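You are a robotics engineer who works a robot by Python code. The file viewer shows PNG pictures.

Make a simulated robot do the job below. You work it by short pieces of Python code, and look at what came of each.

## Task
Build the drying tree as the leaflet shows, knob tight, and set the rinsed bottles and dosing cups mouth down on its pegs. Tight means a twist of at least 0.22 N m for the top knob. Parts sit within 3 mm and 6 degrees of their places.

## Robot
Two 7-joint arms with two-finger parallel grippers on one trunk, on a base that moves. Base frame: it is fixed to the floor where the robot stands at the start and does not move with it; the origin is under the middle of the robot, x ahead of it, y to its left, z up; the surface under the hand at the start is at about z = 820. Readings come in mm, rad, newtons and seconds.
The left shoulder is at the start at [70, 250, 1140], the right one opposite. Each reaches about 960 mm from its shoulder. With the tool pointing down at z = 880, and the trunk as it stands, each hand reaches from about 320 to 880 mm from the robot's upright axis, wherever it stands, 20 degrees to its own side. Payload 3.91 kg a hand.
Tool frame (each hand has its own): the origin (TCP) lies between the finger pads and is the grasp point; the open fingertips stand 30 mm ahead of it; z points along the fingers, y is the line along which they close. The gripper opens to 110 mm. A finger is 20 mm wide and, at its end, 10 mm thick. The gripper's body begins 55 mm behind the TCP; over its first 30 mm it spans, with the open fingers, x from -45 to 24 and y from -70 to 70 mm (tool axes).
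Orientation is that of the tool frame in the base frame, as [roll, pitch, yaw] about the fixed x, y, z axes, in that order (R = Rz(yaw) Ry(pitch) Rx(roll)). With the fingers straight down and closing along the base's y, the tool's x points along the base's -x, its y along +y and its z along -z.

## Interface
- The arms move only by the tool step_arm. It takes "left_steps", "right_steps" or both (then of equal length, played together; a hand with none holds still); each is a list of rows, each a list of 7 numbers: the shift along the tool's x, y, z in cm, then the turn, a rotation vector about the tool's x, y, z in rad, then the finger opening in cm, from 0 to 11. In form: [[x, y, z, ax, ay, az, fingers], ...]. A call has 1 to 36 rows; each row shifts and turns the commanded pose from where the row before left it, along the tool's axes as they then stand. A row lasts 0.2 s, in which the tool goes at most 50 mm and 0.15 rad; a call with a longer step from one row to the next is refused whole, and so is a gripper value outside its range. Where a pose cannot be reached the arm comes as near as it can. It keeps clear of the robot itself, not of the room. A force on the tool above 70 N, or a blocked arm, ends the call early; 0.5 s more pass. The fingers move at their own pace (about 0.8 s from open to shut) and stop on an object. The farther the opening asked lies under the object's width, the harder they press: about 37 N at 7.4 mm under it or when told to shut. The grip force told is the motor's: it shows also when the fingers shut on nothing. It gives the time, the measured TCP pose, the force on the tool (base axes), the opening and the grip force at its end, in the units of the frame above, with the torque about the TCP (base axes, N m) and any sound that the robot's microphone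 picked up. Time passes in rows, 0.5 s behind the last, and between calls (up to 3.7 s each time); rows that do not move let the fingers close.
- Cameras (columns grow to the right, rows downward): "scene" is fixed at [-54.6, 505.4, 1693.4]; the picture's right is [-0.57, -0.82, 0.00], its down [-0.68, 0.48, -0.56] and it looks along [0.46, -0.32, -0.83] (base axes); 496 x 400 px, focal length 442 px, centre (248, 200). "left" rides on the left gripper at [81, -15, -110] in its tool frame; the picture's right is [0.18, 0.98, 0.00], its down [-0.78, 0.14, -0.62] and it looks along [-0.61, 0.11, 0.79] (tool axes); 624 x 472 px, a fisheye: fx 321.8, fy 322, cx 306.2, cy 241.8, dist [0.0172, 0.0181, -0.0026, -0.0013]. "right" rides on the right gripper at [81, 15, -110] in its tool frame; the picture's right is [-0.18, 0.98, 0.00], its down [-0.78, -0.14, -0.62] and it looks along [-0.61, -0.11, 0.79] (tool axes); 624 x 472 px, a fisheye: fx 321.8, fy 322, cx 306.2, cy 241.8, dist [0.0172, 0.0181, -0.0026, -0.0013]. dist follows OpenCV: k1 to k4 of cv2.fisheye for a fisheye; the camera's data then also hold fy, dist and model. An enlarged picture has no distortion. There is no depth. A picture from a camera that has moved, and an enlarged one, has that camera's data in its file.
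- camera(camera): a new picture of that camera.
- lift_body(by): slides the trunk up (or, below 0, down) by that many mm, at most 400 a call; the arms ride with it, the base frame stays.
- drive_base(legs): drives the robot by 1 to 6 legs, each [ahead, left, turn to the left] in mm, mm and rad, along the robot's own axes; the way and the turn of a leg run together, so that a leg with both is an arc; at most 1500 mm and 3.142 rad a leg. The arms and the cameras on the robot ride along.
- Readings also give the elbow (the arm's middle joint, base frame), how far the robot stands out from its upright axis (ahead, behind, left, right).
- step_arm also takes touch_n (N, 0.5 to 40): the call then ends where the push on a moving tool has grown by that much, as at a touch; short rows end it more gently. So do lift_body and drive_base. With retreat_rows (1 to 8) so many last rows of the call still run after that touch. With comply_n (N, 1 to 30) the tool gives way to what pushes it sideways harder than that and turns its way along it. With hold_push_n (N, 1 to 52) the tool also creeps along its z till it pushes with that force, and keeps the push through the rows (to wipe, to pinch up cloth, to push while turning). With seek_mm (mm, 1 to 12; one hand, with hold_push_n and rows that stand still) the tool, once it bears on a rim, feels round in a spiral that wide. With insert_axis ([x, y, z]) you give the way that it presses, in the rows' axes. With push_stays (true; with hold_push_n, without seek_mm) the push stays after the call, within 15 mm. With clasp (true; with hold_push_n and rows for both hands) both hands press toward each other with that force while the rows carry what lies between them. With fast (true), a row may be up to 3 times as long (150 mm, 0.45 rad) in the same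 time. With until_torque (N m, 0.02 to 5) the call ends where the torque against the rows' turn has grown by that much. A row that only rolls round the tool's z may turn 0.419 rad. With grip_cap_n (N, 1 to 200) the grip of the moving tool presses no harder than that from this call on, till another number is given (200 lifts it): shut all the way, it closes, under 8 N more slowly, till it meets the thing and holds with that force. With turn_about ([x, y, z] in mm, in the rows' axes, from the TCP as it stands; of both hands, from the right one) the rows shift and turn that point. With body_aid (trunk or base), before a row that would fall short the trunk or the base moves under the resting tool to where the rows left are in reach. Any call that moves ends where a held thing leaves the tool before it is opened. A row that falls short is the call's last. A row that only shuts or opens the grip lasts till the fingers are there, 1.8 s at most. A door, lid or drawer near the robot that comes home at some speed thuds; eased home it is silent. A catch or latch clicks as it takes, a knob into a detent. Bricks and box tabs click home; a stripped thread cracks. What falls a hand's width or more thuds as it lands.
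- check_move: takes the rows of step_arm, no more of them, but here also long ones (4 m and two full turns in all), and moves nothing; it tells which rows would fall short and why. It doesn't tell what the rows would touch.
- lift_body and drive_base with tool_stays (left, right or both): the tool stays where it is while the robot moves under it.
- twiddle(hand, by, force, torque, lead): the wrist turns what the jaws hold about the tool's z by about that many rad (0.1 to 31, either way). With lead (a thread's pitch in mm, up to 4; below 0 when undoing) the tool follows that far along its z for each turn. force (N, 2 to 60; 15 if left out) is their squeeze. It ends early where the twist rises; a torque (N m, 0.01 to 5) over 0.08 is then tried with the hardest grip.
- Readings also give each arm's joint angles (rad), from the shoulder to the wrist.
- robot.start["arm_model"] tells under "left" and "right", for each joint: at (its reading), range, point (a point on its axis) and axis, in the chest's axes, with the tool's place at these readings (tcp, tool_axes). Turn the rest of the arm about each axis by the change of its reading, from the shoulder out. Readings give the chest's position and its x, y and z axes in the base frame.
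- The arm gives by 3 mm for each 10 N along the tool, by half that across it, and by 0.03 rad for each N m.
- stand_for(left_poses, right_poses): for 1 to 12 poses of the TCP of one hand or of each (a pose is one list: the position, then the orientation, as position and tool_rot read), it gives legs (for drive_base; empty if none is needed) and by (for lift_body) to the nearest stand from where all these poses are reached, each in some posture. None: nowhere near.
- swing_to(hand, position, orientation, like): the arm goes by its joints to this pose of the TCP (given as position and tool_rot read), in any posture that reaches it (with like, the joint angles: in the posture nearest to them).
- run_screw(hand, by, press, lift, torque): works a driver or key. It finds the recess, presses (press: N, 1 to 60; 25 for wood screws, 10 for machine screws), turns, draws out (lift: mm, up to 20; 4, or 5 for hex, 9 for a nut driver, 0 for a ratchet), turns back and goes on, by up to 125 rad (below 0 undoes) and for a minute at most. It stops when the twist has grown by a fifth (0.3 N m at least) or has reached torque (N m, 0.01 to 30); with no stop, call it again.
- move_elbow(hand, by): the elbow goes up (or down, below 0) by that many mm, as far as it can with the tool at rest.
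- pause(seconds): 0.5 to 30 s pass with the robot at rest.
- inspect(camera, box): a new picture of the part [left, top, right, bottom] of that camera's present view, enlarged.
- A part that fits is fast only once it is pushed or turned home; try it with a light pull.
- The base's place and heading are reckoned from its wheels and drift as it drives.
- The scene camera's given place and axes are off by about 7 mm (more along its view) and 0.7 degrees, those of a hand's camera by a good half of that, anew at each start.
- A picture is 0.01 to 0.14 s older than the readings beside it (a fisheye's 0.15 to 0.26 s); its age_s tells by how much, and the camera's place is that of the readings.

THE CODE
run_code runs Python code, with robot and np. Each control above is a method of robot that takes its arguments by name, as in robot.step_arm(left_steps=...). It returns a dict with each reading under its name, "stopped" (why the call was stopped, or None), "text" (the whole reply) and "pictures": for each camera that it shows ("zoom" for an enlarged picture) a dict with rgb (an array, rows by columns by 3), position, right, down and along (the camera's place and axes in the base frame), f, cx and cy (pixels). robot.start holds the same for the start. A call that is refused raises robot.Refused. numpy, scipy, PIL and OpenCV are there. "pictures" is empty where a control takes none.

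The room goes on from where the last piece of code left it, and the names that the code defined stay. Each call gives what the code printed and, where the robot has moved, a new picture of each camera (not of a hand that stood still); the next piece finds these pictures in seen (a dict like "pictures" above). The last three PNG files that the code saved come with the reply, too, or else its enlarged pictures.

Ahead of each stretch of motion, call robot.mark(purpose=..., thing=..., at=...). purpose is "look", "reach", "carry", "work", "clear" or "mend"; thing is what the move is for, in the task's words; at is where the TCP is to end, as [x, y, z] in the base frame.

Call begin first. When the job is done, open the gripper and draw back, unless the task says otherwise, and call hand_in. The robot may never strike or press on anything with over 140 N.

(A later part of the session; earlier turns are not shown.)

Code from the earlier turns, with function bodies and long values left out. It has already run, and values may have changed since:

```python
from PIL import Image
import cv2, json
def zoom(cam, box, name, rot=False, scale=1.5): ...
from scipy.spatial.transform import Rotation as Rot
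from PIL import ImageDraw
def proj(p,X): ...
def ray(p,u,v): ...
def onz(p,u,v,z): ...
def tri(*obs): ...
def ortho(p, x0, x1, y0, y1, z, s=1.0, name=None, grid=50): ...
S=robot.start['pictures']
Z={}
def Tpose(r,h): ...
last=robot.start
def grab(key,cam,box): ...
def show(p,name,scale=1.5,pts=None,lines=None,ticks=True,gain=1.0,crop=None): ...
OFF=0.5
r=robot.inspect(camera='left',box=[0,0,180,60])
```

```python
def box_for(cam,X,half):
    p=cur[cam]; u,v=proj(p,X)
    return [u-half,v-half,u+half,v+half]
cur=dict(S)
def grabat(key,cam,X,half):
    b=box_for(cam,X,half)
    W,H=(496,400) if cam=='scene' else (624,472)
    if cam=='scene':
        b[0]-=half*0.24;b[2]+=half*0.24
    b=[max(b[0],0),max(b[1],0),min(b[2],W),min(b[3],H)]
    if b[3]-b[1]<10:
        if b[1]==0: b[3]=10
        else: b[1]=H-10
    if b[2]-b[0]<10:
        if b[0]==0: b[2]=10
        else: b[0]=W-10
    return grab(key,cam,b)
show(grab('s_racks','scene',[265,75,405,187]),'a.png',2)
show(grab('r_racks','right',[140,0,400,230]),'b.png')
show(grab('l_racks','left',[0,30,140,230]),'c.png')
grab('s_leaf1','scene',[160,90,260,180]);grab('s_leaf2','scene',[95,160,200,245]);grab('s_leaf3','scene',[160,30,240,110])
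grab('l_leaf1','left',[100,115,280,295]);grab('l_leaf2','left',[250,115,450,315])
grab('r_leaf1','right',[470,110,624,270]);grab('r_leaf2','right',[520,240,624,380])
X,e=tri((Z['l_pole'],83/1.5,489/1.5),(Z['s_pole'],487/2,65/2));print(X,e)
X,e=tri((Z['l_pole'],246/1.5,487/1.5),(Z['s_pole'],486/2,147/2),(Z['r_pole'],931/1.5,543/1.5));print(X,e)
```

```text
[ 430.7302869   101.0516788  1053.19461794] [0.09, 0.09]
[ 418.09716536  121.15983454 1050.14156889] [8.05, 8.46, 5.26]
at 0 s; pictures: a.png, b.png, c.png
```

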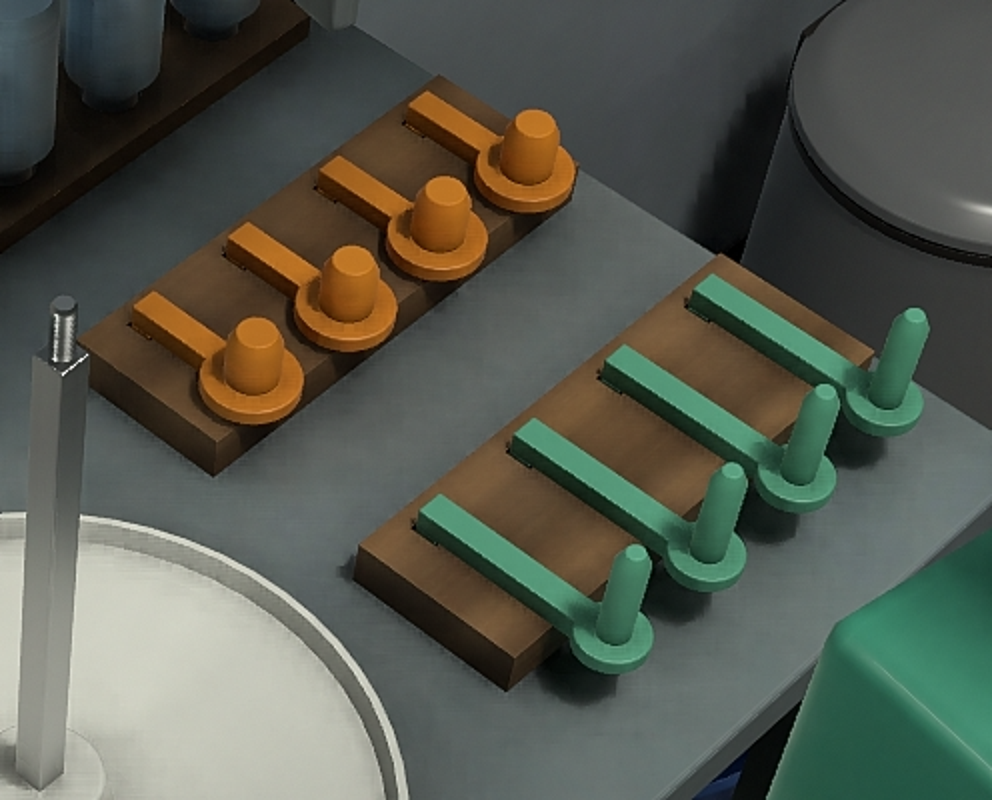

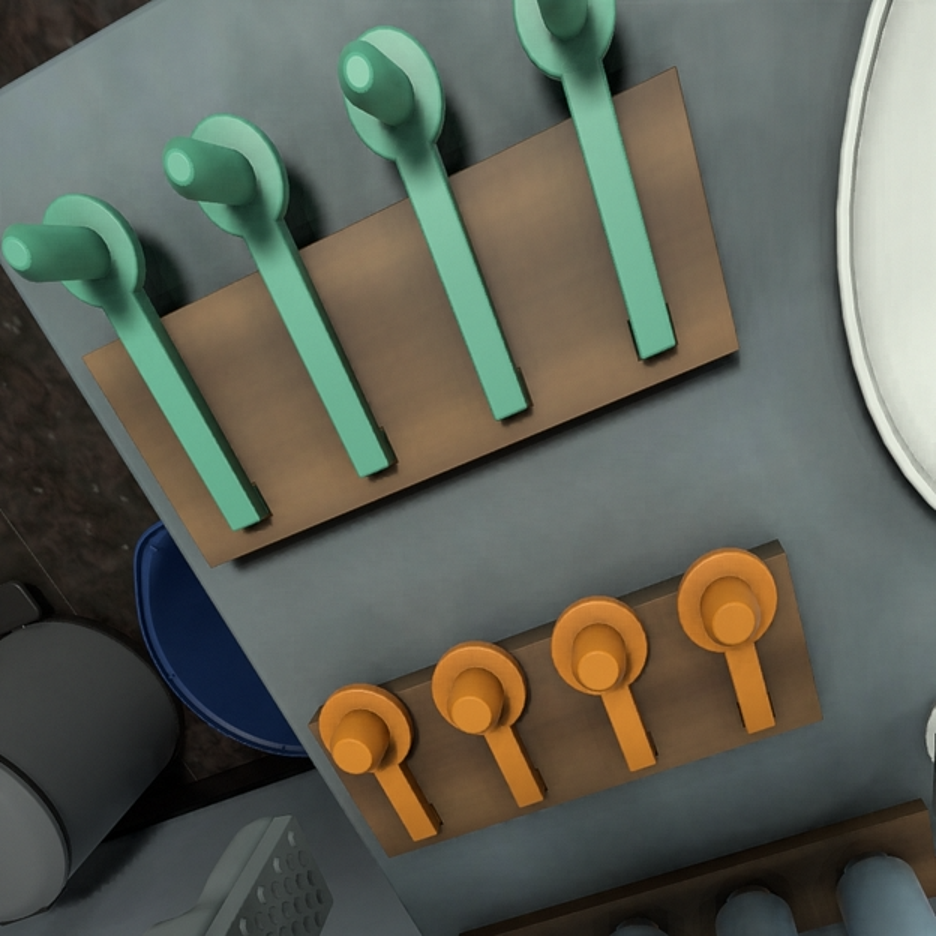

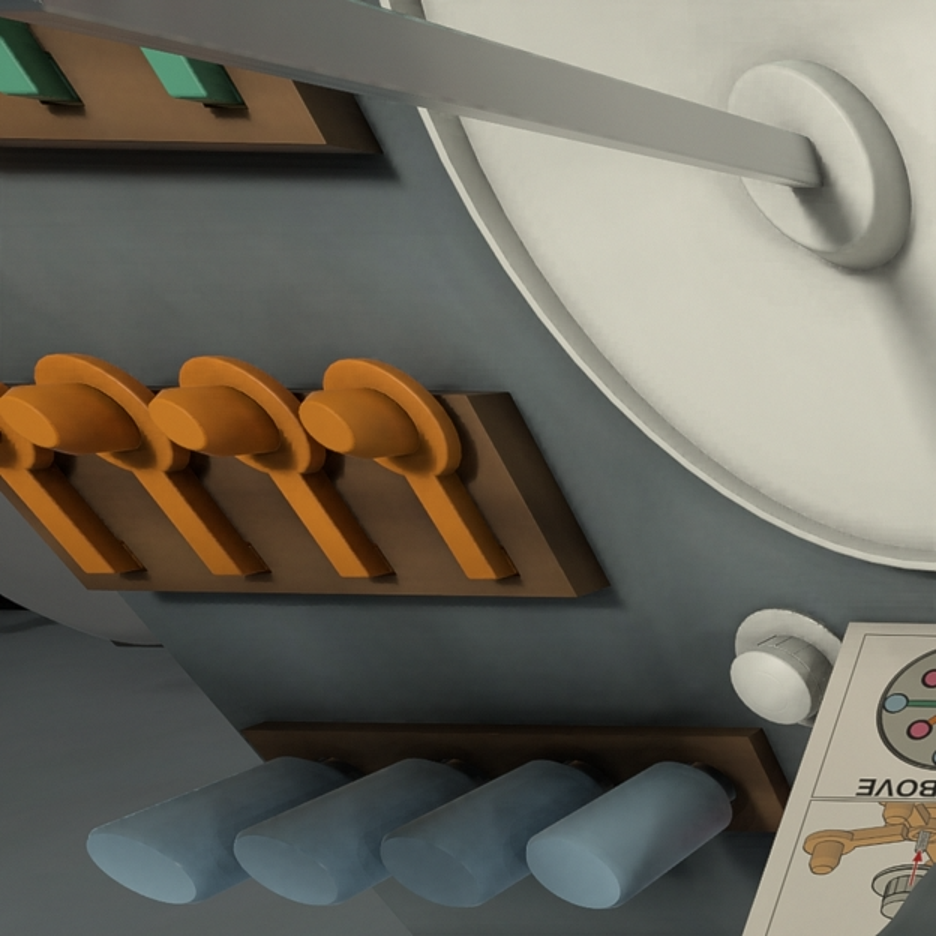

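```python
from scipy.optimize import least_squares
CAL={'left':np.zeros(6),'right':np.zeros(6),'scene':np.zeros(6)}
def cor(p,cal=None):
    c=(cal or CAL)[p['cam']]
    q=dict(p)
    B=p['tR'] if p['cam']!='scene' else np.eye(3)
    Rc=B@Rot.from_rotvec(c[3:]).as_matrix()@B.T
    q['position']=np.asarray(p['position'])+B@c[:3]
    for k in('right','down','along'): q[k]=Rc@np.asarray(p[k])
    return q
OBS=[]  # (name,key,u,v,sigma_px)
def ob(name,key,u,v,s=1.5,sig=1.0): OBS.append((name,key,u/s,v/s,sig))
for n,(u,v) in dict(G1=(359,548),G2=(513,657),G3=(721,254),G4=(874,352),G1b=(354,581),G2b=(507,690),O1=(78,343),O2=(218,440),O2b=(214,477),O3=(440,74),P1=(256,332),P2=(353,260),P3=(446,190),P4=(537,124),Q1=(637,552),Q2=(733,471),Q3=(826,392),Q4=(915,315),stud=(64,303)).items(): ob(n,'s_racks',u,v,2)
for n,(u,v) in dict(G1=(738,350),G2=(676,67),G3=(213,567),G4=(83,357),O1=(822,719),O2=(786,553),O2b=(779,539),O3=(389,857),P1=(733,622),P2=(601,668),P3=(472,713),P4=(350,755),Q2=(357,72),Q3=(180,166),Q4=(17,251)).items(): ob(n,'r_racks',u,v)
for n,(u,v) in dict(G1=(326,144),G1b=(383,153),O1=(576,597),O2=(467,395),O2b=(509,392),O3=(88,588),P1=(327,425),P2=(178,421),P3=(28,418),LC=(848,623)).items(): ob(n,'l_racks',u,v)
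for n,(u,v) in dict(G1=(490,665),G2=(360,421),G1b=(528,672),G2b=(412,443),Q1=(20,229),stud=(83,489),pNL=(246,487),pNR=(188,486),pFL=(298,568)).items(): ob(n,'l_pole',u,v)
for n,(u,v) in dict(stud=(487,65),pNL=(486,147),pNR=(518,121),pFL=(451,124),LC=(235,288)).items(): ob(n,'s_pole',u,v,2)
for n,(u,v) in dict(pNL=(931,543),pNR=(839,577),pFR=(797,660)).items(): ob(n,'r_pole',u,v)
ob('LC','r_left',47,240); ob('LC','l_far',196,228)
# leaflet grid crossings
for n,(u,v) in dict(L11=(353,356),L12=(515,359),L13=(688,362),L22=(504,498),L23=(697,502),L01=(365,241),L02=(522,244),L03=(680,247)).items(): ob(n,'l_far',u,v)
for n,(u,v) in dict(L11=(345,315),L12=(592,250),L13=(892,175),L21=(455,480),L22=(745,419),L01=(259,186),L02=(475,120),L03=(719,45)).items(): ob(n,'r_left',u,v)
PTS={}
def BA(verbose=True,extra=None):
    names=[n for n in dict.fromkeys(o[0] for o in OBS) if len({(Z[o[1]]['cam'],tuple(np.round(Z[o[1]]['position']/5))) for o in OBS if o[0]==n})>1]
    ob_=[o for o in OBS if o[0] in names]
    X0=[tri(*[(cor(Z[o[1]]),o[2],o[3]) for o in ob_ if o[0]==n])[0] for n in names]
    idx={n:i for i,n in enumerate(names)}
    keys=list(dict.fromkeys(o[1] for o in ob_))
    grp={k:(np.array([idx[o[0]] for o in ob_ if o[1]==k]),np.array([o[2:5] for o in ob_ if o[1]==k])) for k in keys}
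    def unpack(x): return {'left':x[:6],'right':x[6:12],'scene':x[12:18]},x[18:].reshape(-1,3)
    def res(x):
        cal,X=unpack(x); out=[]
        for k in keys:
            i,a=grp[k]; out.append(((proj(cor(Z[k],cal),X[i])-a[:,:2])/a[:,2:3]).ravel())
        out+= [cal['left']/np.r_[[2.5]*3,[.0045]*3],cal['right']/np.r_[[2.5]*3,[.0045]*3],cal['scene']/np.r_[[6]*3,[.008]*3]]
        if extra: out.append(extra(cal,{n:X[i] for n,i in idx.items()}))
        return np.concatenate(out)
    x0=np.r_[CAL['left'],CAL['right'],CAL['scene'],np.ravel(X0)]
    s=least_squares(res,x0,loss='soft_l1',f_scale=2,x_scale=np.r_[[1,1,1,.003,.003,.003]*3,[1]*(3*len(names))])
    cal,X=unpack(s.x)
    for k in cal: CAL[k]=cal[k].copy()
    for n in names: PTS[n]=X[idx[n]]
    cov=np.linalg.inv(s.jac.T@s.jac); sd=np.sqrt(np.diag(cov))
    for j,k in enumerate(('left','right','scene')): print(k,np.round(CAL[k][:3],2),np.round(np.degrees(CAL[k][3:]),2),'sd',np.round(sd[6*j:6*j+3],2),np.round(np.degrees(sd[6*j+3:6*j+6]),2))
    if verbose:
        for n in names:
            e=[round(float(np.linalg.norm(proj(cor(Z[o[1]]),PTS[n])-np.array(o[2:4]))),1) for o in ob_ if o[0]==n]
            print(n,np.round(PTS[n],1),e)
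np.set_printoptions(suppress=True,precision=3,linewidth=160)
BA()
```

```text
left [ 2.29 -1.42 -0.91] [0.21 0.32 0.21] sd [2.07 2.14 1.87] [0.19 0.19 0.18]
right [-2.67  0.9   1.2 ] [-0.02 -0.11  0.09] sd [2.14 2.29 1.96] [0.2  0.19 0.18]
scene [-1.56  2.8   1.56] [ 0.41 -0.51  0.57] sd [3.91 3.62 4.03] [0.19 0.21 0.19]
G1 [449.8 -35.  843.8] [2.3, 0.2, 0.2, 1.4]
G2 [379.4 -45.8 844. ] [0.8, 0.3, 0.5]
G3 [ 483.  -238.6  843. ] [0.5, 0.3]
G4 [ 412.5 -250.1  843.4] [0.6, 0.4]
G1b [449.9 -35.8 823.7] [1.2, 0.2, 1.7]
G2b [379.3 -46.  825. ] [0.5, 0.4]
O1 [587.1 -12.4 843.2] [1.4, 0.3, 1.1]
O2 [516.9 -23.3 844. ] [1.0, 0.2, 0.6]
O2b [516.7 -23.2 825. ] [0.7, 0.3, 0.3]
O3 [ 621.  -216.7  843.2] [0.4, 0.2, 0.1]
P1 [528.2 -47.4 875.5] [0.9, 0.5, 0.3]
P2 [536.  -97.4 876.3] [1.1, 0.3, 0.4]
P3 [ 544.6 -149.4  875.7] [0.8, 0.1, 0.6]
P4 [ 553.8 -202.5  874.1] [0.1, 0.0]
Q1 [363.3 -74.5 895.6] [0.3, 0.2]
Q2 [ 371.6 -125.8  895.2] [0.3, 0.2]
Q3 [ 379.9 -176.4  895.5] [0.0, 0.0]
Q4 [ 388.  -227.   896.3] [0.3, 0.2]
stud [ 427.1  122.5 1072.8] [0.1, 0.7, 1.8]
LC [582.9  92.2 830. ] [0.6, 0.6, 0.3, 0.4]
pNL [ 420.8  126.8 1052.1] [0.6, 0.5, 0.2]
pNR [ 422.6  116.  1052.3] [0.4, 1.3, 0.3]
pFL [ 431.1  129.3 1052.8] [0.0, 0.0]
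L11 [614.6 211.3 905.5] [0.3, 0.2]
L12 [596.6 306.4 909.4] [0.5, 0.4]
L13 [579.7 406.1 912.2] [0.2, 0.2]
L22 [639.1 312.6 985.8] [0.1, 0.1]
L01 [569.4 200.1 836.2] [0.3, 0.2]
L02 [553.8 298.9 835.9] [0.0, 0.0]
L03 [538.6 399.4 833.8] [0.5, 0.3]
at 0 s; pictures: none, as the robot has not moved
```

```python
show(grab('l_sp','left',[360,0,470,24]),'a.png')
show(grab('r_parts','right',[560,0,624,30]),'b.png')
show(grab('l_hub','left',[360,35,430,105]),'c.png')
```

```text
at 0 s; pictures: a.png, b.png, c.png
```

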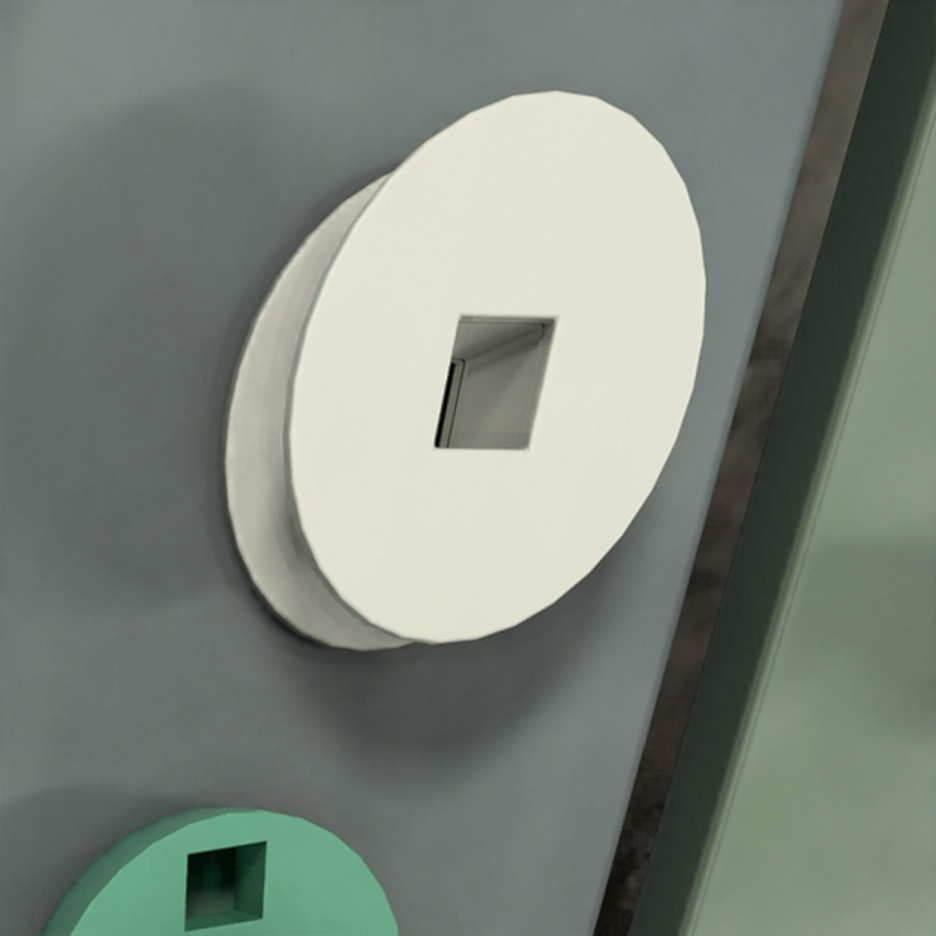

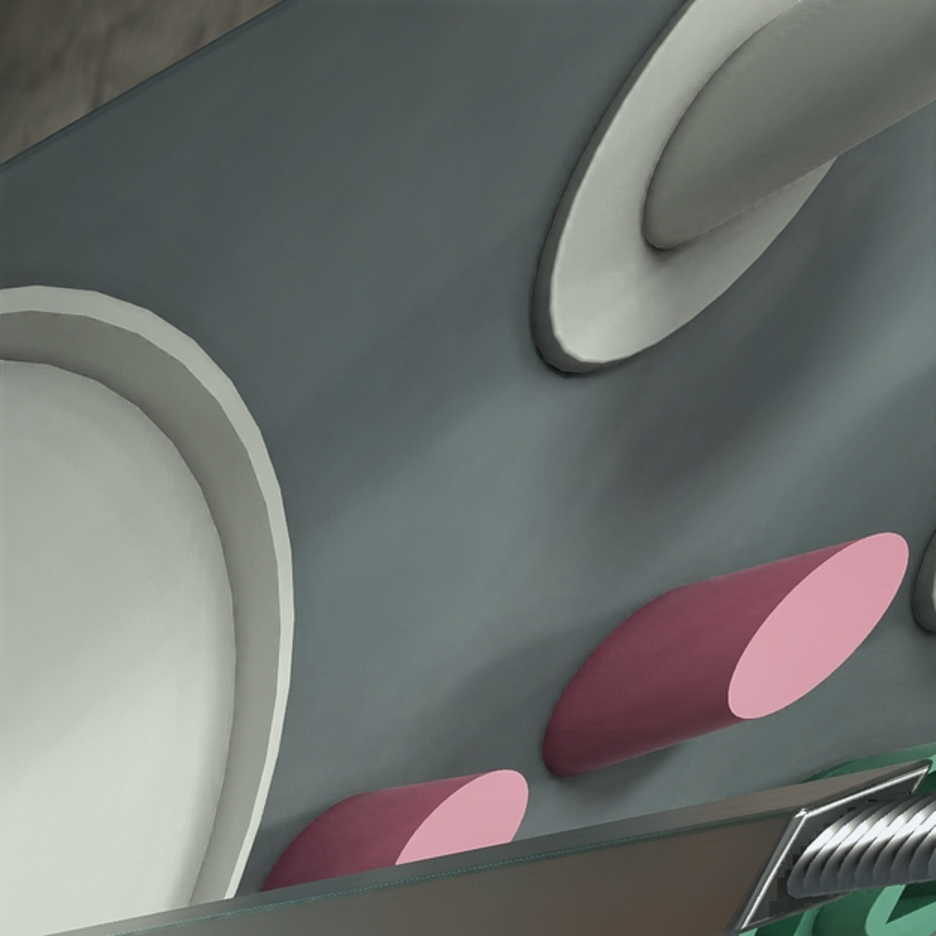

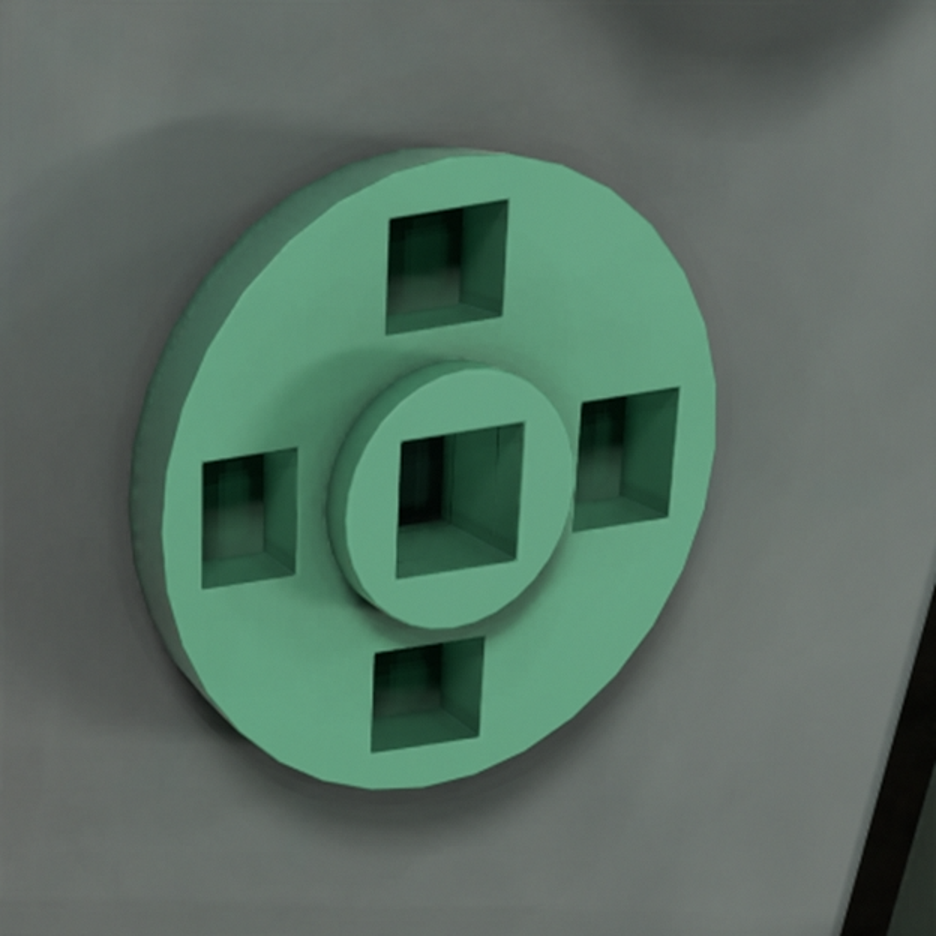

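```python
def bp(key,pts,z,s=1.5):
    p=cor(Z[key]); return np.array([onz(p,u/s,v/s,z) for u,v in pts])
def cfit(P):
    A=np.c_[2*P[:,:2],np.ones(len(P))]; b=(P[:,:2]**2).sum(1); c=np.linalg.lstsq(A,b,rcond=None)[0]
    r=np.sqrt(c[2]+c[0]**2+c[1]**2); return c[:2],r,np.linalg.norm(P[:,:2]-c[:2],axis=1)-r
def sq(P):
    c=P.mean(0); e=np.roll(P,-1,0)-P; L=np.linalg.norm(e,axis=1); a=np.angle(np.exp(4j*np.arctan2(e[:,1],e[:,0])).sum())/4
    return c.round(1),L.round(1),round(np.degrees(a),1)
top=[(555,91),(634,118),(697,224),(704,330),(653,492),(557,601),(440,642),(344,599),(299,514),(290,420),(330,278),(425,143)]
bot=[(388,174),(311,234),(252,330),(226,470),(246,566),(305,635),(357,650)]
print('bot',cfit(bp('l_sp',bot,828)))
for z in (850,855,860,865,870): print(z,cfit(bp('l_sp',top,z))[:2],sq(bp('l_sp',[(459,316),(558,316),(529,450),(434,448)],z)))
ht=[(502,153),(610,187),(686,276),(716,420),(687,570),(580,712),(425,787),(322,780),(235,727),(176,625),(164,520),(205,356),(325,213)]
hb=[(425,148),(330,172),(240,238),(170,340),(131,490),(140,570)]
print('hub bot',cfit(bp('l_hub',hb,824)))
for z in (845,850,855): 
    print(z,cfit(bp('l_hub',ht,z))[:2])
    for q in ([(390,218),(509,199),(502,316),(385,334)],[(582,402),(680,387),(668,517),(573,532)],[(375,653),(485,637),(479,737),(371,752)],[(202,463),(298,448),(295,574),(201,589)]): print('   ',sq(bp('l_hub',q,z)))
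for z in (852,857,862): print(z,sq(bp('l_hub',[(401,441),(525,422),(517,560),(396,578)],z)),cfit(bp('l_hub',[(470,366),(555,420),(572,490),(530,587),(445,628),(365,585),(346,510),(390,405)],z))[:2])
# long spool foot and orange hub
print('long',cfit(bp('l_near',[(211,0),(228,65),(268,118),(320,137),(380,108),(415,47),(425,0)],828)))
print('long r',cfit(bp('r_parts',[(697,0),(620,115),(568,212),(552,280),(556,335),(590,362),(640,350),(720,295),(790,220),(835,158)],828)))
print('barrel',cfit(bp('r_parts',[(770,18),(700,90),(660,160),(644,215),(665,249)],828)))
print('ohub',cfit(bp('l_near',[(661,0),(685,50),(720,80),(760,85),(810,65),(850,28),(872,0)],850)))
for nm,pp in dict(c1=[(218,470),(168,530),(218,598),(266,540)],c2=[(445,391),(390,465),(438,528),(492,455)],c3=[(390,827),(348,870),(388,916),(431,872)]).items(): print(nm,cfit(bp('l_near',pp,857))[:2])
print('c2 r',[ (z,cfit(bp('r_parts',[(893,533),(908,555),(850,660),(750,718),(729,690),(790,590)],z))[:2]) for z in (852,857,862)])
print('c2 bottom',cfit(bp('r_parts',[(670,592),(600,650),(555,715),(543,755),(562,777)],824)))
```

```text
bot (array([373.323, 432.83 ]), np.float64(27.723632561295574), array([-0.059,  0.044,  0.092, -0.099, -0.037,  0.077, -0.018]))
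850 (array([371.144, 437.272]), np.float64(28.686817408556973)) (array([371. , 437.2, 850. ]), array([14. , 14. , 13.9, 13.8]), np.float64(10.0))
855 (array([371.95 , 435.738]), np.float64(28.30567010002677)) (array([371.8, 435.7, 855. ]), array([13.8, 13.8, 13.7, 13.6]), np.float64(10.0))
860 (array([372.756, 434.205]), np.float64(27.92452279150746)) (array([372.6, 434.1, 860. ]), array([13.6, 13.6, 13.5, 13.4]), np.float64(10.0))
865 (array([373.562, 432.672]), np.float64(27.54337548299158)) (array([373.4, 432.6, 865. ]), array([13.4, 13.5, 13.3, 13.3]), np.float64(10.0))
870 (array([374.368, 431.139]), np.float64(27.16222817447176)) (array([374.2, 431.1, 870. ]), array([13.2, 13.3, 13.2, 13.1]), np.float64(10.0))
hub bot (array([454.223, 428.211]), np.float64(30.475780096867915), array([-0.04 ,  0.077,  0.011, -0.112,  0.104, -0.041]))
845 (array([454.65 , 429.085]), np.float64(31.008086347232247))
    (array([434.6, 422.4, 845. ]), array([12.7, 10.6, 12.7, 10.6]), np.float64(17.7))
    (array([448.1, 449. , 845. ]), array([10.7, 12.6, 10.6, 12.7]), np.float64(18.0))
    (array([474.6, 435.5, 845. ]), array([12.7, 10.6, 12.7, 10.6]), np.float64(17.7))
    (array([461.2, 408.9, 845. ]), array([10.7, 12.5, 10.8, 12.6]), np.float64(18.0))
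850 (array([454.351, 427.679]), np.float64(30.60149961958209))
    (array([434.5, 421.1, 850. ]), array([12.5, 10.5, 12.6, 10.5]), np.float64(17.7))
    (array([447.9, 447.3, 850. ]), array([10.6, 12.5, 10.5, 12.6]), np.float64(18.0))
    (array([474.1, 434. , 850. ]), array([12.5, 10.5, 12.5, 10.4]), np.float64(17.7))
    (array([460.8, 407.7, 850. ]), array([10.6, 12.4, 10.6, 12.4]), np.float64(18.0))
855 (array([454.051, 426.273]), np.float64(30.194912891940135))
    (array([434.5, 419.7, 855. ]), array([12.3, 10.3, 12.4, 10.3]), np.float64(17.7))
    (array([447.7, 445.6, 855. ]), array([10.4, 12.3, 10.4, 12.4]), np.float64(18.0))
    (array([473.5, 432.5, 855. ]), array([12.3, 10.3, 12.4, 10.3]), np.float64(17.7))
    (array([460.4, 406.6, 855. ]), array([10.5, 12.2, 10.5, 12.3]), np.float64(18.0))
852 (array([454.8, 429.9, 852. ]), array([13.5, 13.4, 13.5, 13.4]), np.float64(18.0)) (array([454.747, 429.736]), np.float64(12.552494246904791))
857 (array([454.5, 428.5, 857. ]), array([13.3, 13.2, 13.3, 13.2]), np.float64(18.0)) (array([454.44 , 428.295]), np.float64(12.384824474342025))
862 (array([454.2, 427. , 862. ]), array([13.1, 13. , 13.1, 13. ]), np.float64(18.0)) (array([454.134, 426.855]), np.float64(12.217154701788528))
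long (array([309.028, 297.723]), np.float64(27.620897529252446), array([-0.149,  0.312, -0.075, -0.243,  0.113,  0.22 , -0.183]))
long r (array([309.875, 295.99 ]), np.float64(27.227259851105924), array([ 0.242, -0.671,  0.49 ,  0.027, -0.061, -0.022, -0.131,  0.118,  0.063, -0.07 ]))
barrel (array([309.143, 297.428]), np.float64(13.776307296368072), array([-0.013,  0.058, -0.091,  0.054, -0.009]))
ohub (array([284.119, 401.628]), np.float64(30.817497954746912), array([-0.061,  0.02 ,  0.139, -0.043, -0.085, -0.11 ,  0.139]))
c1 (array([422.581, 287.868]), np.float64(14.44603962448516))
c2 (array([395.185, 348.656]), np.float64(14.424656433698312))
c3 (array([502.456, 357.783]), np.float64(14.50131957047395))
c2 r [(852, (array([396.096, 354.968]), np.float64(14.839355429338486))), (857, (array([396.381, 348.72 ]), np.float64(14.620930720746461))), (862, (array([396.666, 342.472]), np.float64(14.40250601215211)))]
c2 bottom (array([396.817, 348.812]), np.float64(17.570234958609515), array([ 0.172, -0.293, -0.043,  0.366, -0.211]))
at 0 s; pictures: none, as the robot has not moved
```

```python
p=grab('s_rhand','scene',[285,0,400,90])
tp,tR=Tpose(robot.start,'right')
def boxlines(lo,hi):
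    c=np.array([[x,y,z] for x in(lo[0],hi[0]) for y in(lo[1],hi[1]) for z in(lo[2],hi[2])],float)
    return [c[[i,j]] for i in range(8) for j in range(i+1,8) if (c[i]!=c[j]).sum()==1]
L=[proj(cor(p),tp+l@tR.T) for l in boxlines([-45,-70,-85],[24,70,-55])]
show(p,'a.png',2,lines=L,pts=[proj(cor(p),tp+tR@np.array(q)) for q in ([81,15,-110],[0,0,0],[0,55,30],[0,-55,30])],gain=1.4)
p=grab('s_lhand','scene',[110,40,210,130])
tp,tR=Tpose(robot.start,'left')
L=[proj(cor(p),tp+l@tR.T) for l in boxlines([-45,-70,-85],[24,70,-55])]
show(p,'b.png',2,lines=L,pts=[proj(cor(p),tp+tR@np.array(q)) for q in ([81,-15,-110],[0,0,0],[0,55,30],[0,-55,30])],gain=1.4)
p=grab('l_green','left',[420,0,624,150])
ortho(cor(p),200,600,380,800,824,2,'c.png')
```

```text
at 0 s; pictures: a.png, b.png, c.png
```

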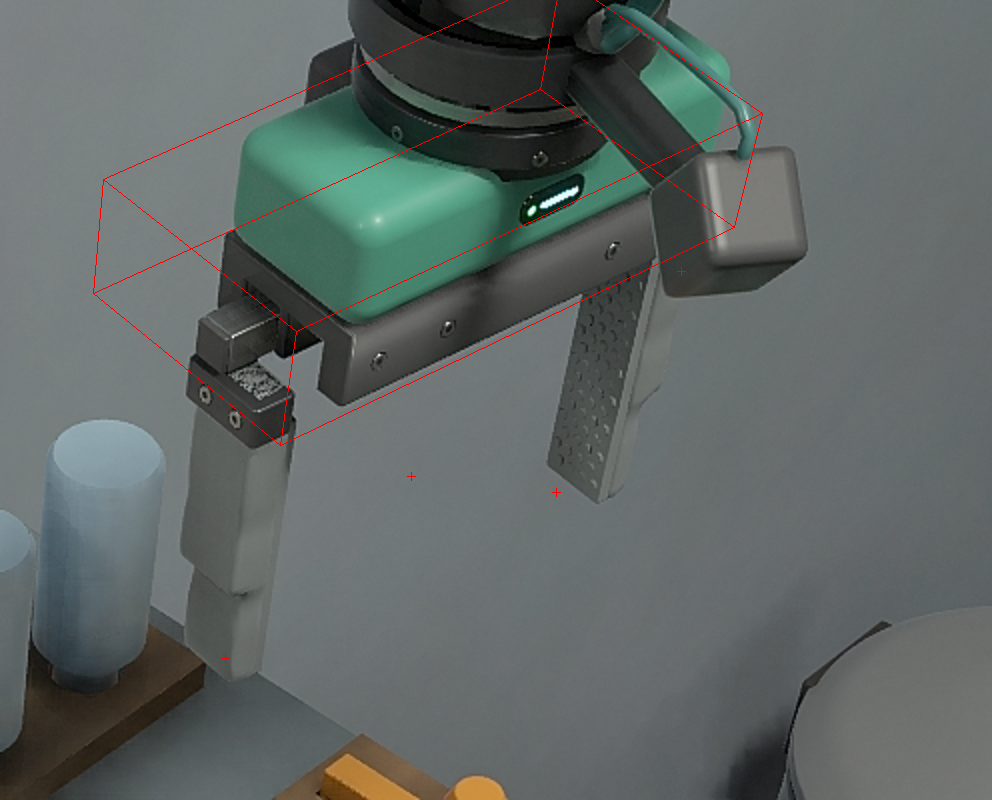

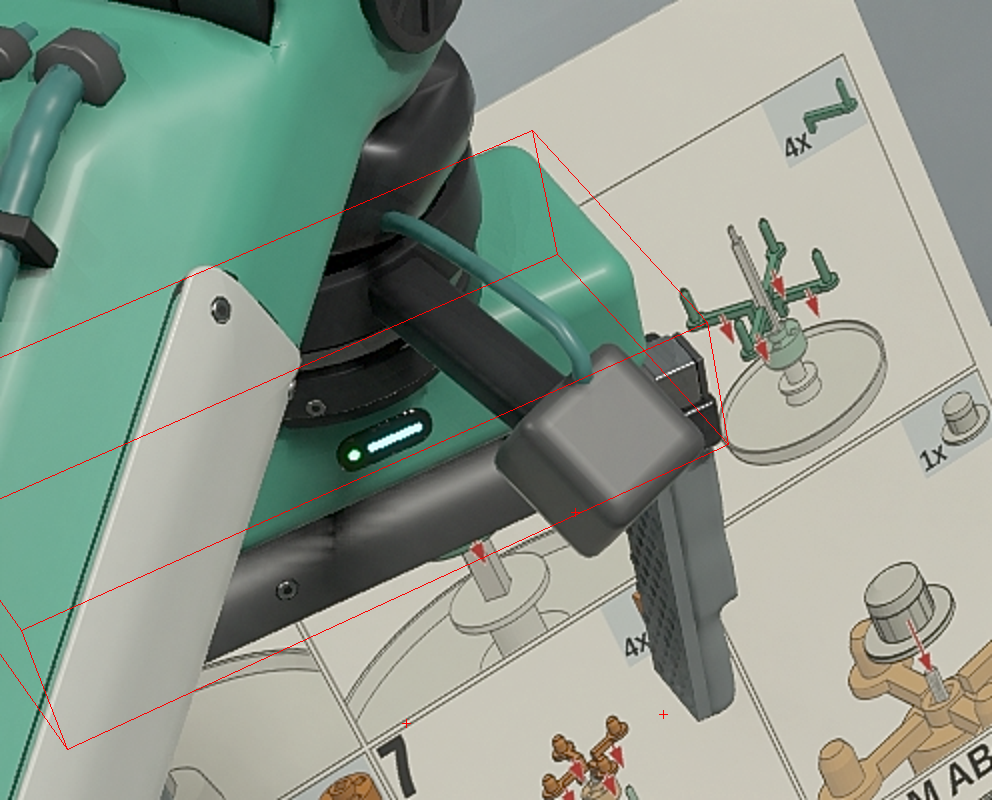

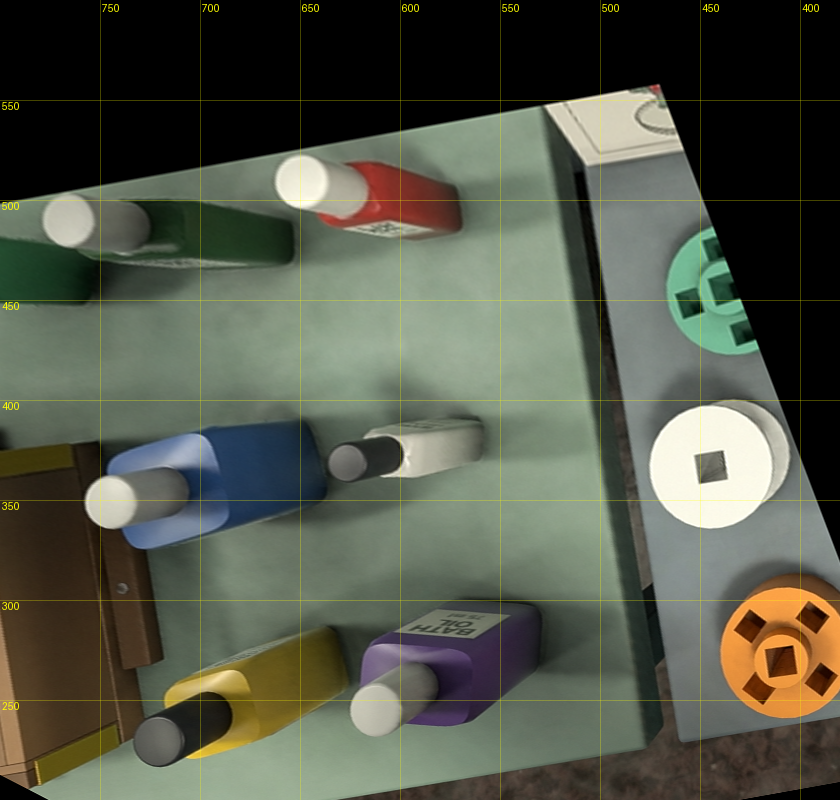

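```python
AM=robot.start['arm_model']
def fk(h,q,chest=None,full=False):
    m=AM[h]; R=np.eye(3); t=np.zeros(3); pts=[];axs=[]
    for i in range(7):
        a=np.array(m['axis'][i]);a=a/np.linalg.norm(a); c=np.array(m['point'][i])
        pts.append(R@c+t); axs.append(R@a)
        Ri=Rot.from_rotvec(a*(q[i]-m['at'][i])).as_matrix()
        t=R@(c-Ri@c)+t; R=R@Ri
    p=R@np.array(m['tcp'])+t; Rt=R@np.array(m['tool_axes']).T
    C=np.array(last['chest position']) if chest is None else np.array(chest)
    CA=np.array(last['chest axes']).T
    if full: return C+CA@p,CA@Rt,[C+CA@x for x in pts],[CA@a for a in axs]
    return C+CA@p,CA@Rt
print(fk('left',last['left_joint angles']),last['left_position'])
def ik(h,p,R,q0,chest=None,w=0.0,it=60):
    rg=np.array(AM[h]['range']); q=np.array(q0,float)
    for i in range(it):
        pp,RR,pts,axs=fk(h,q,chest,True)
        e=np.r_[(p-pp)/300,Rot.from_matrix(R@RR.T).as_rotvec()]
        J=np.array([np.r_[np.cross(a,pp-c)/300,a] for a,c in zip(axs,pts)]).T
        Jp=J.T@np.linalg.inv(J@J.T+1e-4*np.eye(6))
        mid=rg.mean(1);hw=(rg[:,1]-rg[:,0])/2; g=-((q-mid)/hw)**7
        dq=Jp@e+(np.eye(7)-Jp@J)@(g*w)
        n=np.abs(dq).max()
        if n>0.25: dq*=0.25/n
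        q=np.clip(q+dq,rg[:,0],rg[:,1])
        if n<1e-4: break
    pp,RR=fk(h,q,chest)
    return q,np.linalg.norm(p-pp),np.linalg.norm(Rot.from_matrix(R@RR.T).as_rotvec())
def RZ(d): return Rot.from_euler('z',d,degrees=True).as_matrix()
def ori(az,tilt=0):
    """az: way the camera looks in plan (deg; 0 = as at the start); tilt>0: fingers lean toward az (camera low); tilt<0: fingers lean toward the camera side (camera on top)"""
    R0=np.diag([-1.,1,-1])
    return RZ(az)@Rot.from_euler('y',-tilt,degrees=True).as_matrix()@R0
print(ori(0,45).round(2))
C0=np.array(last['chest position'])
def track(h,poses,q0,chest,n=12):
    q=np.array(q0); p0,R0=fk(h,q,chest); out=[]
    for p,R in poses:
        w=Rot.from_matrix(R@R0.T).as_rotvec()
        for s in np.linspace(0,1,n+1)[1:]:
            q,ep,er=ik(h,p0+(p-p0)*s,Rot.from_rotvec(w*s).as_matrix()@R0,q,chest,w=0.1,it=15)
        pts=fk(h,q,chest,True)[2]
        out.append((q.copy(),ep,er,pts[3],pts[5])); p0,R0=p,R
    return out
for lift in (0,150):
  for nm,az,tilt in (('low',-20,45),('low',-50,45),('low',-80,45),('top',100,-52),('top',130,-52)):
    R=ori(az,tilt); zt=R[:,2]
    ps=[(np.array(c)-15*zt,R) for c in ([373,433,862],[427,122,1125],[427,122,886])]
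    print(lift,nm,az)
    for o in track('left',ps,last['left_joint angles'],C0+[0,0,lift]): print('   ',o[0].round(2),round(o[1],1),round(o[2],3),'elb',o[3].round(0),'wr',o[4].round(0))
```

```text
(array([ 511.03 ,  338.19 , 1117.762]), array([[-1.   , -0.001,  0.002],
       [-0.001,  1.   , -0.   ],
       [-0.002, -0.   , -1.   ]])) [515.3, 338.2, 1115.1]
[[-0.71  0.    0.71]
 [ 0.    1.    0.  ]
 [-0.71  0.   -0.71]]
0 low -20
    [ 1.21  1.96 -1.8   2.41  0.84 -0.34  0.48] 0.0 0.0 elb [ -55.  629. 1183.] wr [ 237.  483. 1007.]
    [ 1.85  0.84 -1.31  2.51  1.3  -1.52  1.38] 10.2 0.027 elb [ 339.  536. 1223.] wr [ 299.  171. 1274.]
    [ 1.28  0.85 -1.75  2.51  0.35 -1.41  1.48] 24.0 0.054 elb [ 336.  539. 1057.] wr [ 309.  171. 1023.]
0 low -50
    [ 1.33  1.91 -1.81  2.21  2.09 -0.57 -1.06] 0.0 0.0 elb [ -44.  634. 1163.] wr [ 280.  544. 1007.]
    [ 1.6   1.02 -1.1   2.47  1.52 -1.22  0.65] 0.0 0.0 elb [ 293.  583. 1156.] wr [ 334.  233. 1270.]
    [ 1.03  1.08 -1.41  2.49  0.71 -0.92  0.67] 0.0 0.0 elb [ 249.  594. 1036.] wr [ 334.  233. 1031.]
0 low -80
    [ 1.3   1.76 -1.72  2.01  2.31 -0.98 -1.56] 0.0 0.0 elb [  15.  647. 1153.] wr [ 348.  576. 1007.]
    [ 1.6   1.07 -1.18  2.29  1.97 -1.09 -0.14] 0.0 0.0 elb [ 277.  594. 1154.] wr [ 402.  265. 1270.]
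    [ 1.07  1.11 -1.37  2.31  1.46 -0.77 -0.3 ] 0.0 0.0 elb [ 245.  600. 1050.] wr [ 402.  265. 1031.]
0 top 100
    [ 1.29  1.76 -1.76  1.96  2.48 -0.99  1.42] 0.0 0.0 elb [  17.  648. 1151.] wr [345. 592. 988.]
    [ 1.81  1.16 -1.48  2.31  2.09 -0.85  2.85] 0.0 0.0 elb [ 242.  610. 1184.] wr [ 399.  281. 1251.]
    [ 1.39  1.15 -1.79  2.29  1.62 -0.47  2.69] 0.0 0.0 elb [ 249.  608. 1103.] wr [ 399.  281. 1012.]
0 top 130
    [ 1.38  1.93 -1.91  2.17  2.35 -0.53  1.79] 0.0 0.0 elb [ -52.  632. 1157.] wr [269. 557. 988.]
    [ 0.95  0.62 -0.34  2.51  1.3  -1.72  3.  ] 1.3 0.666 elb [349. 477. 962.] wr [ 324.  246. 1251.]
    [-0.04 -0.01 -0.02  2.5   0.64 -1.72  2.63] 0.0 0.0 elb [ 72. 248. 739.] wr [ 323.  246. 1012.]
150 low -20
    [ 0.93  1.63 -1.96  2.15 -0.63 -0.33  1.85] 0.0 0.0 elb [  62.  651. 1287.] wr [ 237.  483. 1007.]
    [ 1.23  0.84 -1.32  2.51  0.68 -1.6   1.32] 49.0 0.122 elb [ 338.  535. 1200.] wr [ 334.  170. 1263.]
    [ 0.7   0.85 -1.57  2.31 -0.05 -1.22  1.32] 0.0 0.0 elb [ 252.  537. 1076.] wr [ 291.  172. 1031.]
150 low -50
    [ 1.18  1.64 -2.09  1.98  2.74 -0.24 -1.85] 0.0 0.0 elb [  59.  651. 1284.] wr [ 280.  544. 1007.]
    [ 1.16  1.07 -1.2   2.51  1.02 -1.07  0.64] 16.8 0.035 elb [ 264.  593. 1213.] wr [ 346.  236. 1268.]
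    [ 0.61  0.99 -1.36  2.25  0.37 -0.72  0.6 ] 0.0 0.0 elb [ 209.  575. 1100.] wr [ 334.  233. 1031.]
150 low -80
    [ 0.86  1.54 -1.66  1.79  2.49 -0.72 -1.93] 0.0 0.0 elb [  94.  650. 1267.] wr [ 348.  576. 1007.]
    [ 1.18  1.11 -1.2   2.36  1.63 -0.93 -0.23] 0.0 0.0 elb [ 253.  601. 1223.] wr [ 402.  265. 1270.]
    [ 0.73  1.01 -1.36  2.09  1.29 -0.62 -0.5 ] 0.0 0.0 elb [ 227.  579. 1122.] wr [ 402.  265. 1031.]
150 top 100
    [ 0.76  1.52 -1.6   1.72  2.69 -0.8   1.02] 0.0 0.0 elb [  99.  649. 1259.] wr [345. 592. 988.]
    [ 1.17  1.17 -1.25  2.36  1.69 -0.77  2.8 ] 0.0 0.0 elb [ 233.  612. 1227.] wr [ 399.  281. 1251.]
    [ 0.63  1.02 -1.28  2.06  1.47 -0.52  2.42] 0.0 0.0 elb [ 208.  582. 1112.] wr [ 399.  281. 1012.]
150 top 130
    [ 1.57  1.64 -2.5   1.92  2.86 -0.35  0.84] 19.8 0.304 elb [  53.  651. 1274.] wr [270. 560. 988.]
    [ 0.25  0.08 -0.05  2.51  0.75 -1.94  2.94] 20.6 0.061 elb [187. 280. 908.] wr [ 343.  246. 1242.]
    [-0.3  -0.   -0.01  2.23  0.66 -1.3   2.31] 0.0 0.0 elb [-31. 249. 902.] wr [ 323.  246. 1012.]
at 0 s; pictures: none, as the robot has not moved
```

```python
# shape of the camera housing and the boss, from the scene picture of the right hand
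p=cor(Z['s_rhand']); tp,tR=Tpose(robot.start,'right')
def ontool(p,u,v,tp,tR,ax,val):
    o,d=ray(p,u,v); o=tR.T@(o-tp); d=tR.T@d; return o+d*(val-o[ax])/d[ax]
for uv in [(310,62),(306,102),(350,42)]: print('boss',ontool(p,uv[0]/2,uv[1]/2,tp,tR,0,-45).round(0))
for uv in [(668,296),(652,190),(700,152),(708,258)]: print('cam',ontool(p,uv[0]/2,uv[1]/2,tp,tR,1,29).round(0))
for uv in [(600,503),(548,465)]: print('tip',ontool(p,uv[0]/2,uv[1]/2,tp,tR,1,-55).round(1))

def boxpts(lo,hi,step=5):
    g=[np.linspace(a,b,max(2,int(np.ceil((b-a)/step))+1)) for a,b in zip(lo,hi)]
    P=np.stack(np.meshgrid(*g,indexing='ij'),-1).reshape(-1,3)
    return P[((P==np.array(lo))|(P==np.array(hi))).any(1)]
def cylpts(r,z0,z1,step=8):
    a=np.linspace(0,2*np.pi,28,endpoint=False)
    return np.array([[r*np.cos(t),r*np.sin(t),z] for z in np.arange(z0,z1+.1,step) for t in a])
def handpts(h,gap):
    s=-1 if h=='left' else 1; g=gap/2; P={}
    f=[boxpts([-10,g,8],[10,g+10,30],4),boxpts([-11,g,-45],[11,g+15,8],4),boxpts([-14,g-2,-68],[14,g+16,-45],5)]
    f=np.vstack(f); P['finger']=np.vstack([f,f*[1,-1,1]])
    P['body']=boxpts([-24,-54,-102],[24,54,-55],6)
    P['boss']=boxpts([-45,-20,-115],[-24,20,-65],6)
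    P['wrist']=np.vstack([cylpts(38,-150,-100),cylpts(55,-240,-150,15)])
    al=np.array([-.61,-.11*s,.79]);rt=np.array([-.18*s,.98,0]);dn=np.cross(al,rt)
    b=boxpts([-16,-16,-34],[16,16,2],6); P['cam']=np.vstack([np.array([81,15*s,-110])+b@np.array([rt,dn,al]),boxpts([35,-12+8*s,-135],[80,12+8*s,-112],8)])
    return P
ZT=824.
OB={}  # name: ('cyl',x,y,r,z0,z1) or ('box',x,y,yaw,hx,hy,z0,z1)
OB.update(table=('box',500,100,9.3,260,400,780,ZT),gtable=('box',420,800,9.3,230,300,780,835),
 pole=('cyl',426.5,122.5,8.5,ZT,1074),tray=('cyl',426.5,122.5,127,ZT,840),spool=('cyl',373.3,432.8,28,ZT,864),ghub=('cyl',454.3,427.8,30.6,ZT,858),
 ohub=('cyl',284,401.6,30.6,ZT,858),lspool=('cyl',309,297.5,28,ZT,930),c1=('cyl',422.6,287.9,17.6,ZT,857),c2=('cyl',395.5,348.7,17.6,ZT,857),c3=('cyl',502.5,357.8,17.6,ZT,857),
 white=('cyl',381,570,17,ZT,900),purple=('cyl',280,548,26,ZT,915),red=('cyl',498,583,22,ZT,908),blue=('cyl',367,655,28,ZT,912),yellow=('cyl',272,645,24,ZT,915))
LEAF0=np.array([582.9,92.2,828.]); LU=np.array([-.161,.987,0]); LV=np.array([.987*.49,.161*.49,.872]); LN=np.cross(LU,LV)
def sdist(o,P):
    if o[0]=='cyl':
        dr=np.hypot(P[:,0]-o[1],P[:,1]-o[2])-o[3]; dz=np.maximum(o[4]-P[:,2],P[:,2]-o[5]); D=np.c_[dr,dz]
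    elif o[0]=='box':
        Q=(P-[o[1],o[2],0])@RZ(o[3]); D=np.c_[np.abs(Q[:,0])-o[4],np.abs(Q[:,1])-o[5],np.maximum(o[6]-P[:,2],P[:,2]-o[7])]
    else:
        Q=P-LEAF0; u=Q@LU;v=Q@LV;n=Q@LN; D=np.c_[np.maximum(-u,u-425),np.maximum(-v,v-320),np.abs(n)-2]
    return np.linalg.norm(np.maximum(D,0),axis=1)+np.minimum(D.max(1),0)
OB['leaflet']=('leaf',)
def clear(h,poses,skip=(),lim=25,held=None):
    best={}
    for i,(p,R,g) in enumerate(poses):
        HP=handpts(h,g)
        if held is not None: HP['held']=held
        for part,P in HP.items():
            W=p+P@R.T
            for n,o in OB.items():
                if n in skip: continue
                d=sdist(o,W).min()
                if d<lim and d<best.get((n,part),(1e9,))[0]: best[(n,part)]=(round(float(d),1),i)
    return sorted([(v[0],k[0],k[1],v[1]) for k,v in best.items()])
def plan(h,wps,v=42.,w=0.13,blend=40.,start=None,acc=2.5,vend=None):
    """wps: list of (pos,R,gap) ; None keeps the value. Returns poses per row."""
    p0,R0=Tpose(last,h) if start is None else start[:2]
    W=[(p0,R0,GAP[h] if start is None else start[2])]
    for p,R,g in wps: W.append((W[-1][0] if p is None else np.array(p,float),W[-1][1] if R is None else R,W[-1][2] if g is None else g))
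    def seg(i,s):
        a,b=W[i],W[i+1]; return a[0]+(b[0]-a[0])*s, Rot.from_rotvec(Rot.from_matrix(b[1]@a[1].T).as_rotvec()*s).as_matrix()@a[1], a[2]+(b[2]-a[2])*s
    def mix(a,b,s): return a[0]+(b[0]-a[0])*s, Rot.from_rotvec(Rot.from_matrix(b[1]@a[1].T).as_rotvec()*s).as_matrix()@a[1], a[2]+(b[2]-a[2])*s
    n=len(W)-1; L=[max(np.linalg.norm(W[i+1][0]-W[i][0]),1e-6) for i in range(n)]
    bl=blend if hasattr(blend,'__len__') else [blend]*(n-1)
    D=[]
    for i in range(n):
        s0=0 if i==0 else min(bl[i-1]/L[i],.5); s1=1 if i==n-1 else 1-min(bl[i]/L[i],.5)
        D+=[seg(i,s) for s in np.linspace(s0,s1,25)]
        if i<n-1:
            a=seg(i,s1);c=seg(i+1,min(bl[i]/L[i+1],.5));b=W[i+1]
            D+=[mix(mix(a,b,s),mix(b,c,s),s) for s in np.linspace(0,1,20)[1:-1]]
    c=[0]
    for a,b in zip(D[:-1],D[1:]):
        c.append(c[-1]+max(np.linalg.norm(b[0]-a[0])/v,np.linalg.norm(Rot.from_matrix(b[1]@a[1].T).as_rotvec())/w,abs(b[2]-a[2])/25,1e-9))
    c=np.array(c); T=c[-1]
    ta=min(acc,np.sqrt(T*acc)); N=max(2,int(np.ceil(T*max(1,acc/ta if ta>0 else 1)+ta)))
    t=np.linspace(0,N,400); sp=np.minimum(1,np.minimum(t,N-t)/max(min(ta,N/2),1e-6)); S_=np.r_[0,np.cumsum((sp[1:]+sp[:-1])/2)]; S_=S_/S_[-1]*T
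    out=[W[0]]
    for k in range(1,N+1):
        s=np.interp(k,t,S_); j=min(max(np.searchsorted(c,s)-1,0),len(D)-2); out.append(mix(D[j],D[j+1],min(1,(s-c[j])/(c[j+1]-c[j]))))
    return out
def torows(P):
    return [list(np.r_[a[1].T@(b[0]-a[0])/10,Rot.from_matrix(a[1].T@b[1]).as_rotvec(),np.clip(b[2]/10,0,11)].astype(float)) for a,b in zip(P[:-1],P[1:])]
GAP={'left':110.,'right':110.}
def rep(r,hs=('left','right')):
    print('t',r.get('clock'),'stopped:',r['stopped'])
    for h in hs:
        if h+'_position' in r:
            print(' ',h,r[h+'_position'],r[h+'_tool_rot'],'F',r[h+'_contact_force'],'T',r[h+'_torque'],'gap',r[h+'_finger_gap'],'grip',r[h+'_gripper_force'],'\n    q',r[h+'_joint angles'],'elb',r[h+'_elbow'])
    known=('clock','left_','right_','trunk travel','robot x','stands out','chest')
    for l in r['text'].split('\n'):
        if not l.startswith(known) or 'mean' in l: print('  |',l)
def upd(r):
    global last
    d=dict(last); d.update(r); last=d
    for k,v in r.get('pictures',{}).items():
        if k in cur: cur[k]=v
    return r
def run(left=None,right=None,quiet=False,**kw):
    a={}; R_={h:(torows(P) if isinstance(P[0],tuple) else [list(map(float,x)) for x in P]) for h,P in (('left',left),('right',right)) if P is not None}
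    n=max(len(x) for x in R_.values())
    for h,x in R_.items():
        x=x+[[0,0,0,0,0,0,x[-1][6]]]*(n-len(x)); a[h+'_steps']=[[float(t) for t in row] for row in x]; GAP[h]=x[-1][6]*10
    r=upd(robot.step_arm(**a,**kw))
    if not quiet: rep(r,list(R_))
    return r
def chk(**P):
    r=robot.check_move(**{h+'_steps':[[float(t) for t in row] for row in torows(x)] for h,x in P.items()}); print(r['text'])
Rg=ori(-20,45); cS=np.array([373.3,432.8,862.]); pG=cS-15*Rg[:,2]
pre=pG+RZ(-20)@[-15,0,70]
P1=plan('left',[(pre,Rg,82)])
print(len(P1),clear('left',P1+[(pG,Rg,82)]))
chk(left=P1+[(pG,Rg,82)])
Rp=ori(-110.5,45); pP=np.array([426.5,122.5,1125])-15*Rp[:,2]; pD=pP+[0,0,886-1125]
chk(left=[P1[0],(pG,Rg,82),(pG+[0,0,150],Rg,50),(pP,Rp,50),(pD,Rp,50)])
print(clear('left',[(pP+(pD-pP)*s,Rp,55) for s in np.linspace(0,1,10)]))
```

```text
boss [-45.   9. -91.]
boss [-45.   9. -81.]
boss [-45.  -3. -92.]
cam [  91.   29. -115.]
cam [  80.   29. -134.]
cam [  90.   29. -148.]
cam [  99.   29. -129.]
tip [ 15.2 -55.   23.9]
tip [ -4.4 -55.   24.5]
11 [(13.0, 'spool', 'finger', 11), (15.3, 'gtable', 'finger', 11), (15.3, 'purple', 'body', 11), (20.3, 'table', 'finger', 11), (20.4, 'c2', 'finger', 11), (22.1, 'ohub', 'finger', 11)]
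every row is in reach
every row is in reach
[(16.4, 'pole', 'boss', 6), (19.0, 'pole', 'finger', 2), (24.0, 'pole', 'body', 5)]
at 0 s; pictures: scene
```

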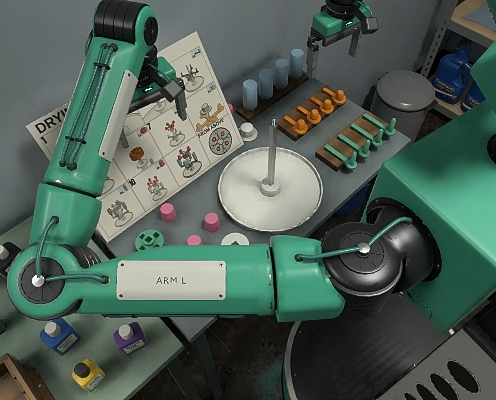

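```python
grab('l0_f1','left',[140,160,220,240]);grab('l0_f2','left',[385,195,465,275]);grab('l0_top','left',[0,0,50,40])
grab('r0_f1','right',[140,190,220,270]);grab('r0_f2','right',[400,150,480,230])
grab('l0_oh','left',[380,0,470,4])
Rg=ori(-16,45); pG=cS-15*Rg[:,2]
pre=pG+RZ(-16)@[-15,0,70]
P1=plan('left',[(pre,Rg,80)])
print(clear('left',P1+[(pG,Rg,80)]))
robot.mark(purpose='reach',thing='short spool',at=pre.tolist())
r=run(left=P1)
print(pre,Rot.from_matrix(Rg).as_euler('xyz'))
```

```text
[(12.0, 'spool', 'finger', 10), (14.5, 'gtable', 'finger', 10), (16.8, 'purple', 'body', 10), (19.0, 'c2', 'finger', 10), (20.3, 'table', 'finger', 10), (24.8, 'ohub', 'finger', 10)]
t 2.6 stopped: None
  left [348.2, 440.8, 939.9] [-3.141, 0.784, 2.86] F [-0.4, 0.4, 0.2] T [0.01, -0.02, -0.01] gap 79.9 grip 0.1 
    q [1.288, 2.11, -1.639, 2.512, 1.194, -0.501, 0.281] elb [-111.5, 599.8, 1190.3]
  | left joints allow a turn about the tool's z of: [5.934, -2.967]
[348.685 439.858 942.607] [3.142 0.785 2.862]
at 3 s; pictures: scene, left, 043_zoom.png, 044_zoom.png, 045_zoom.png
```

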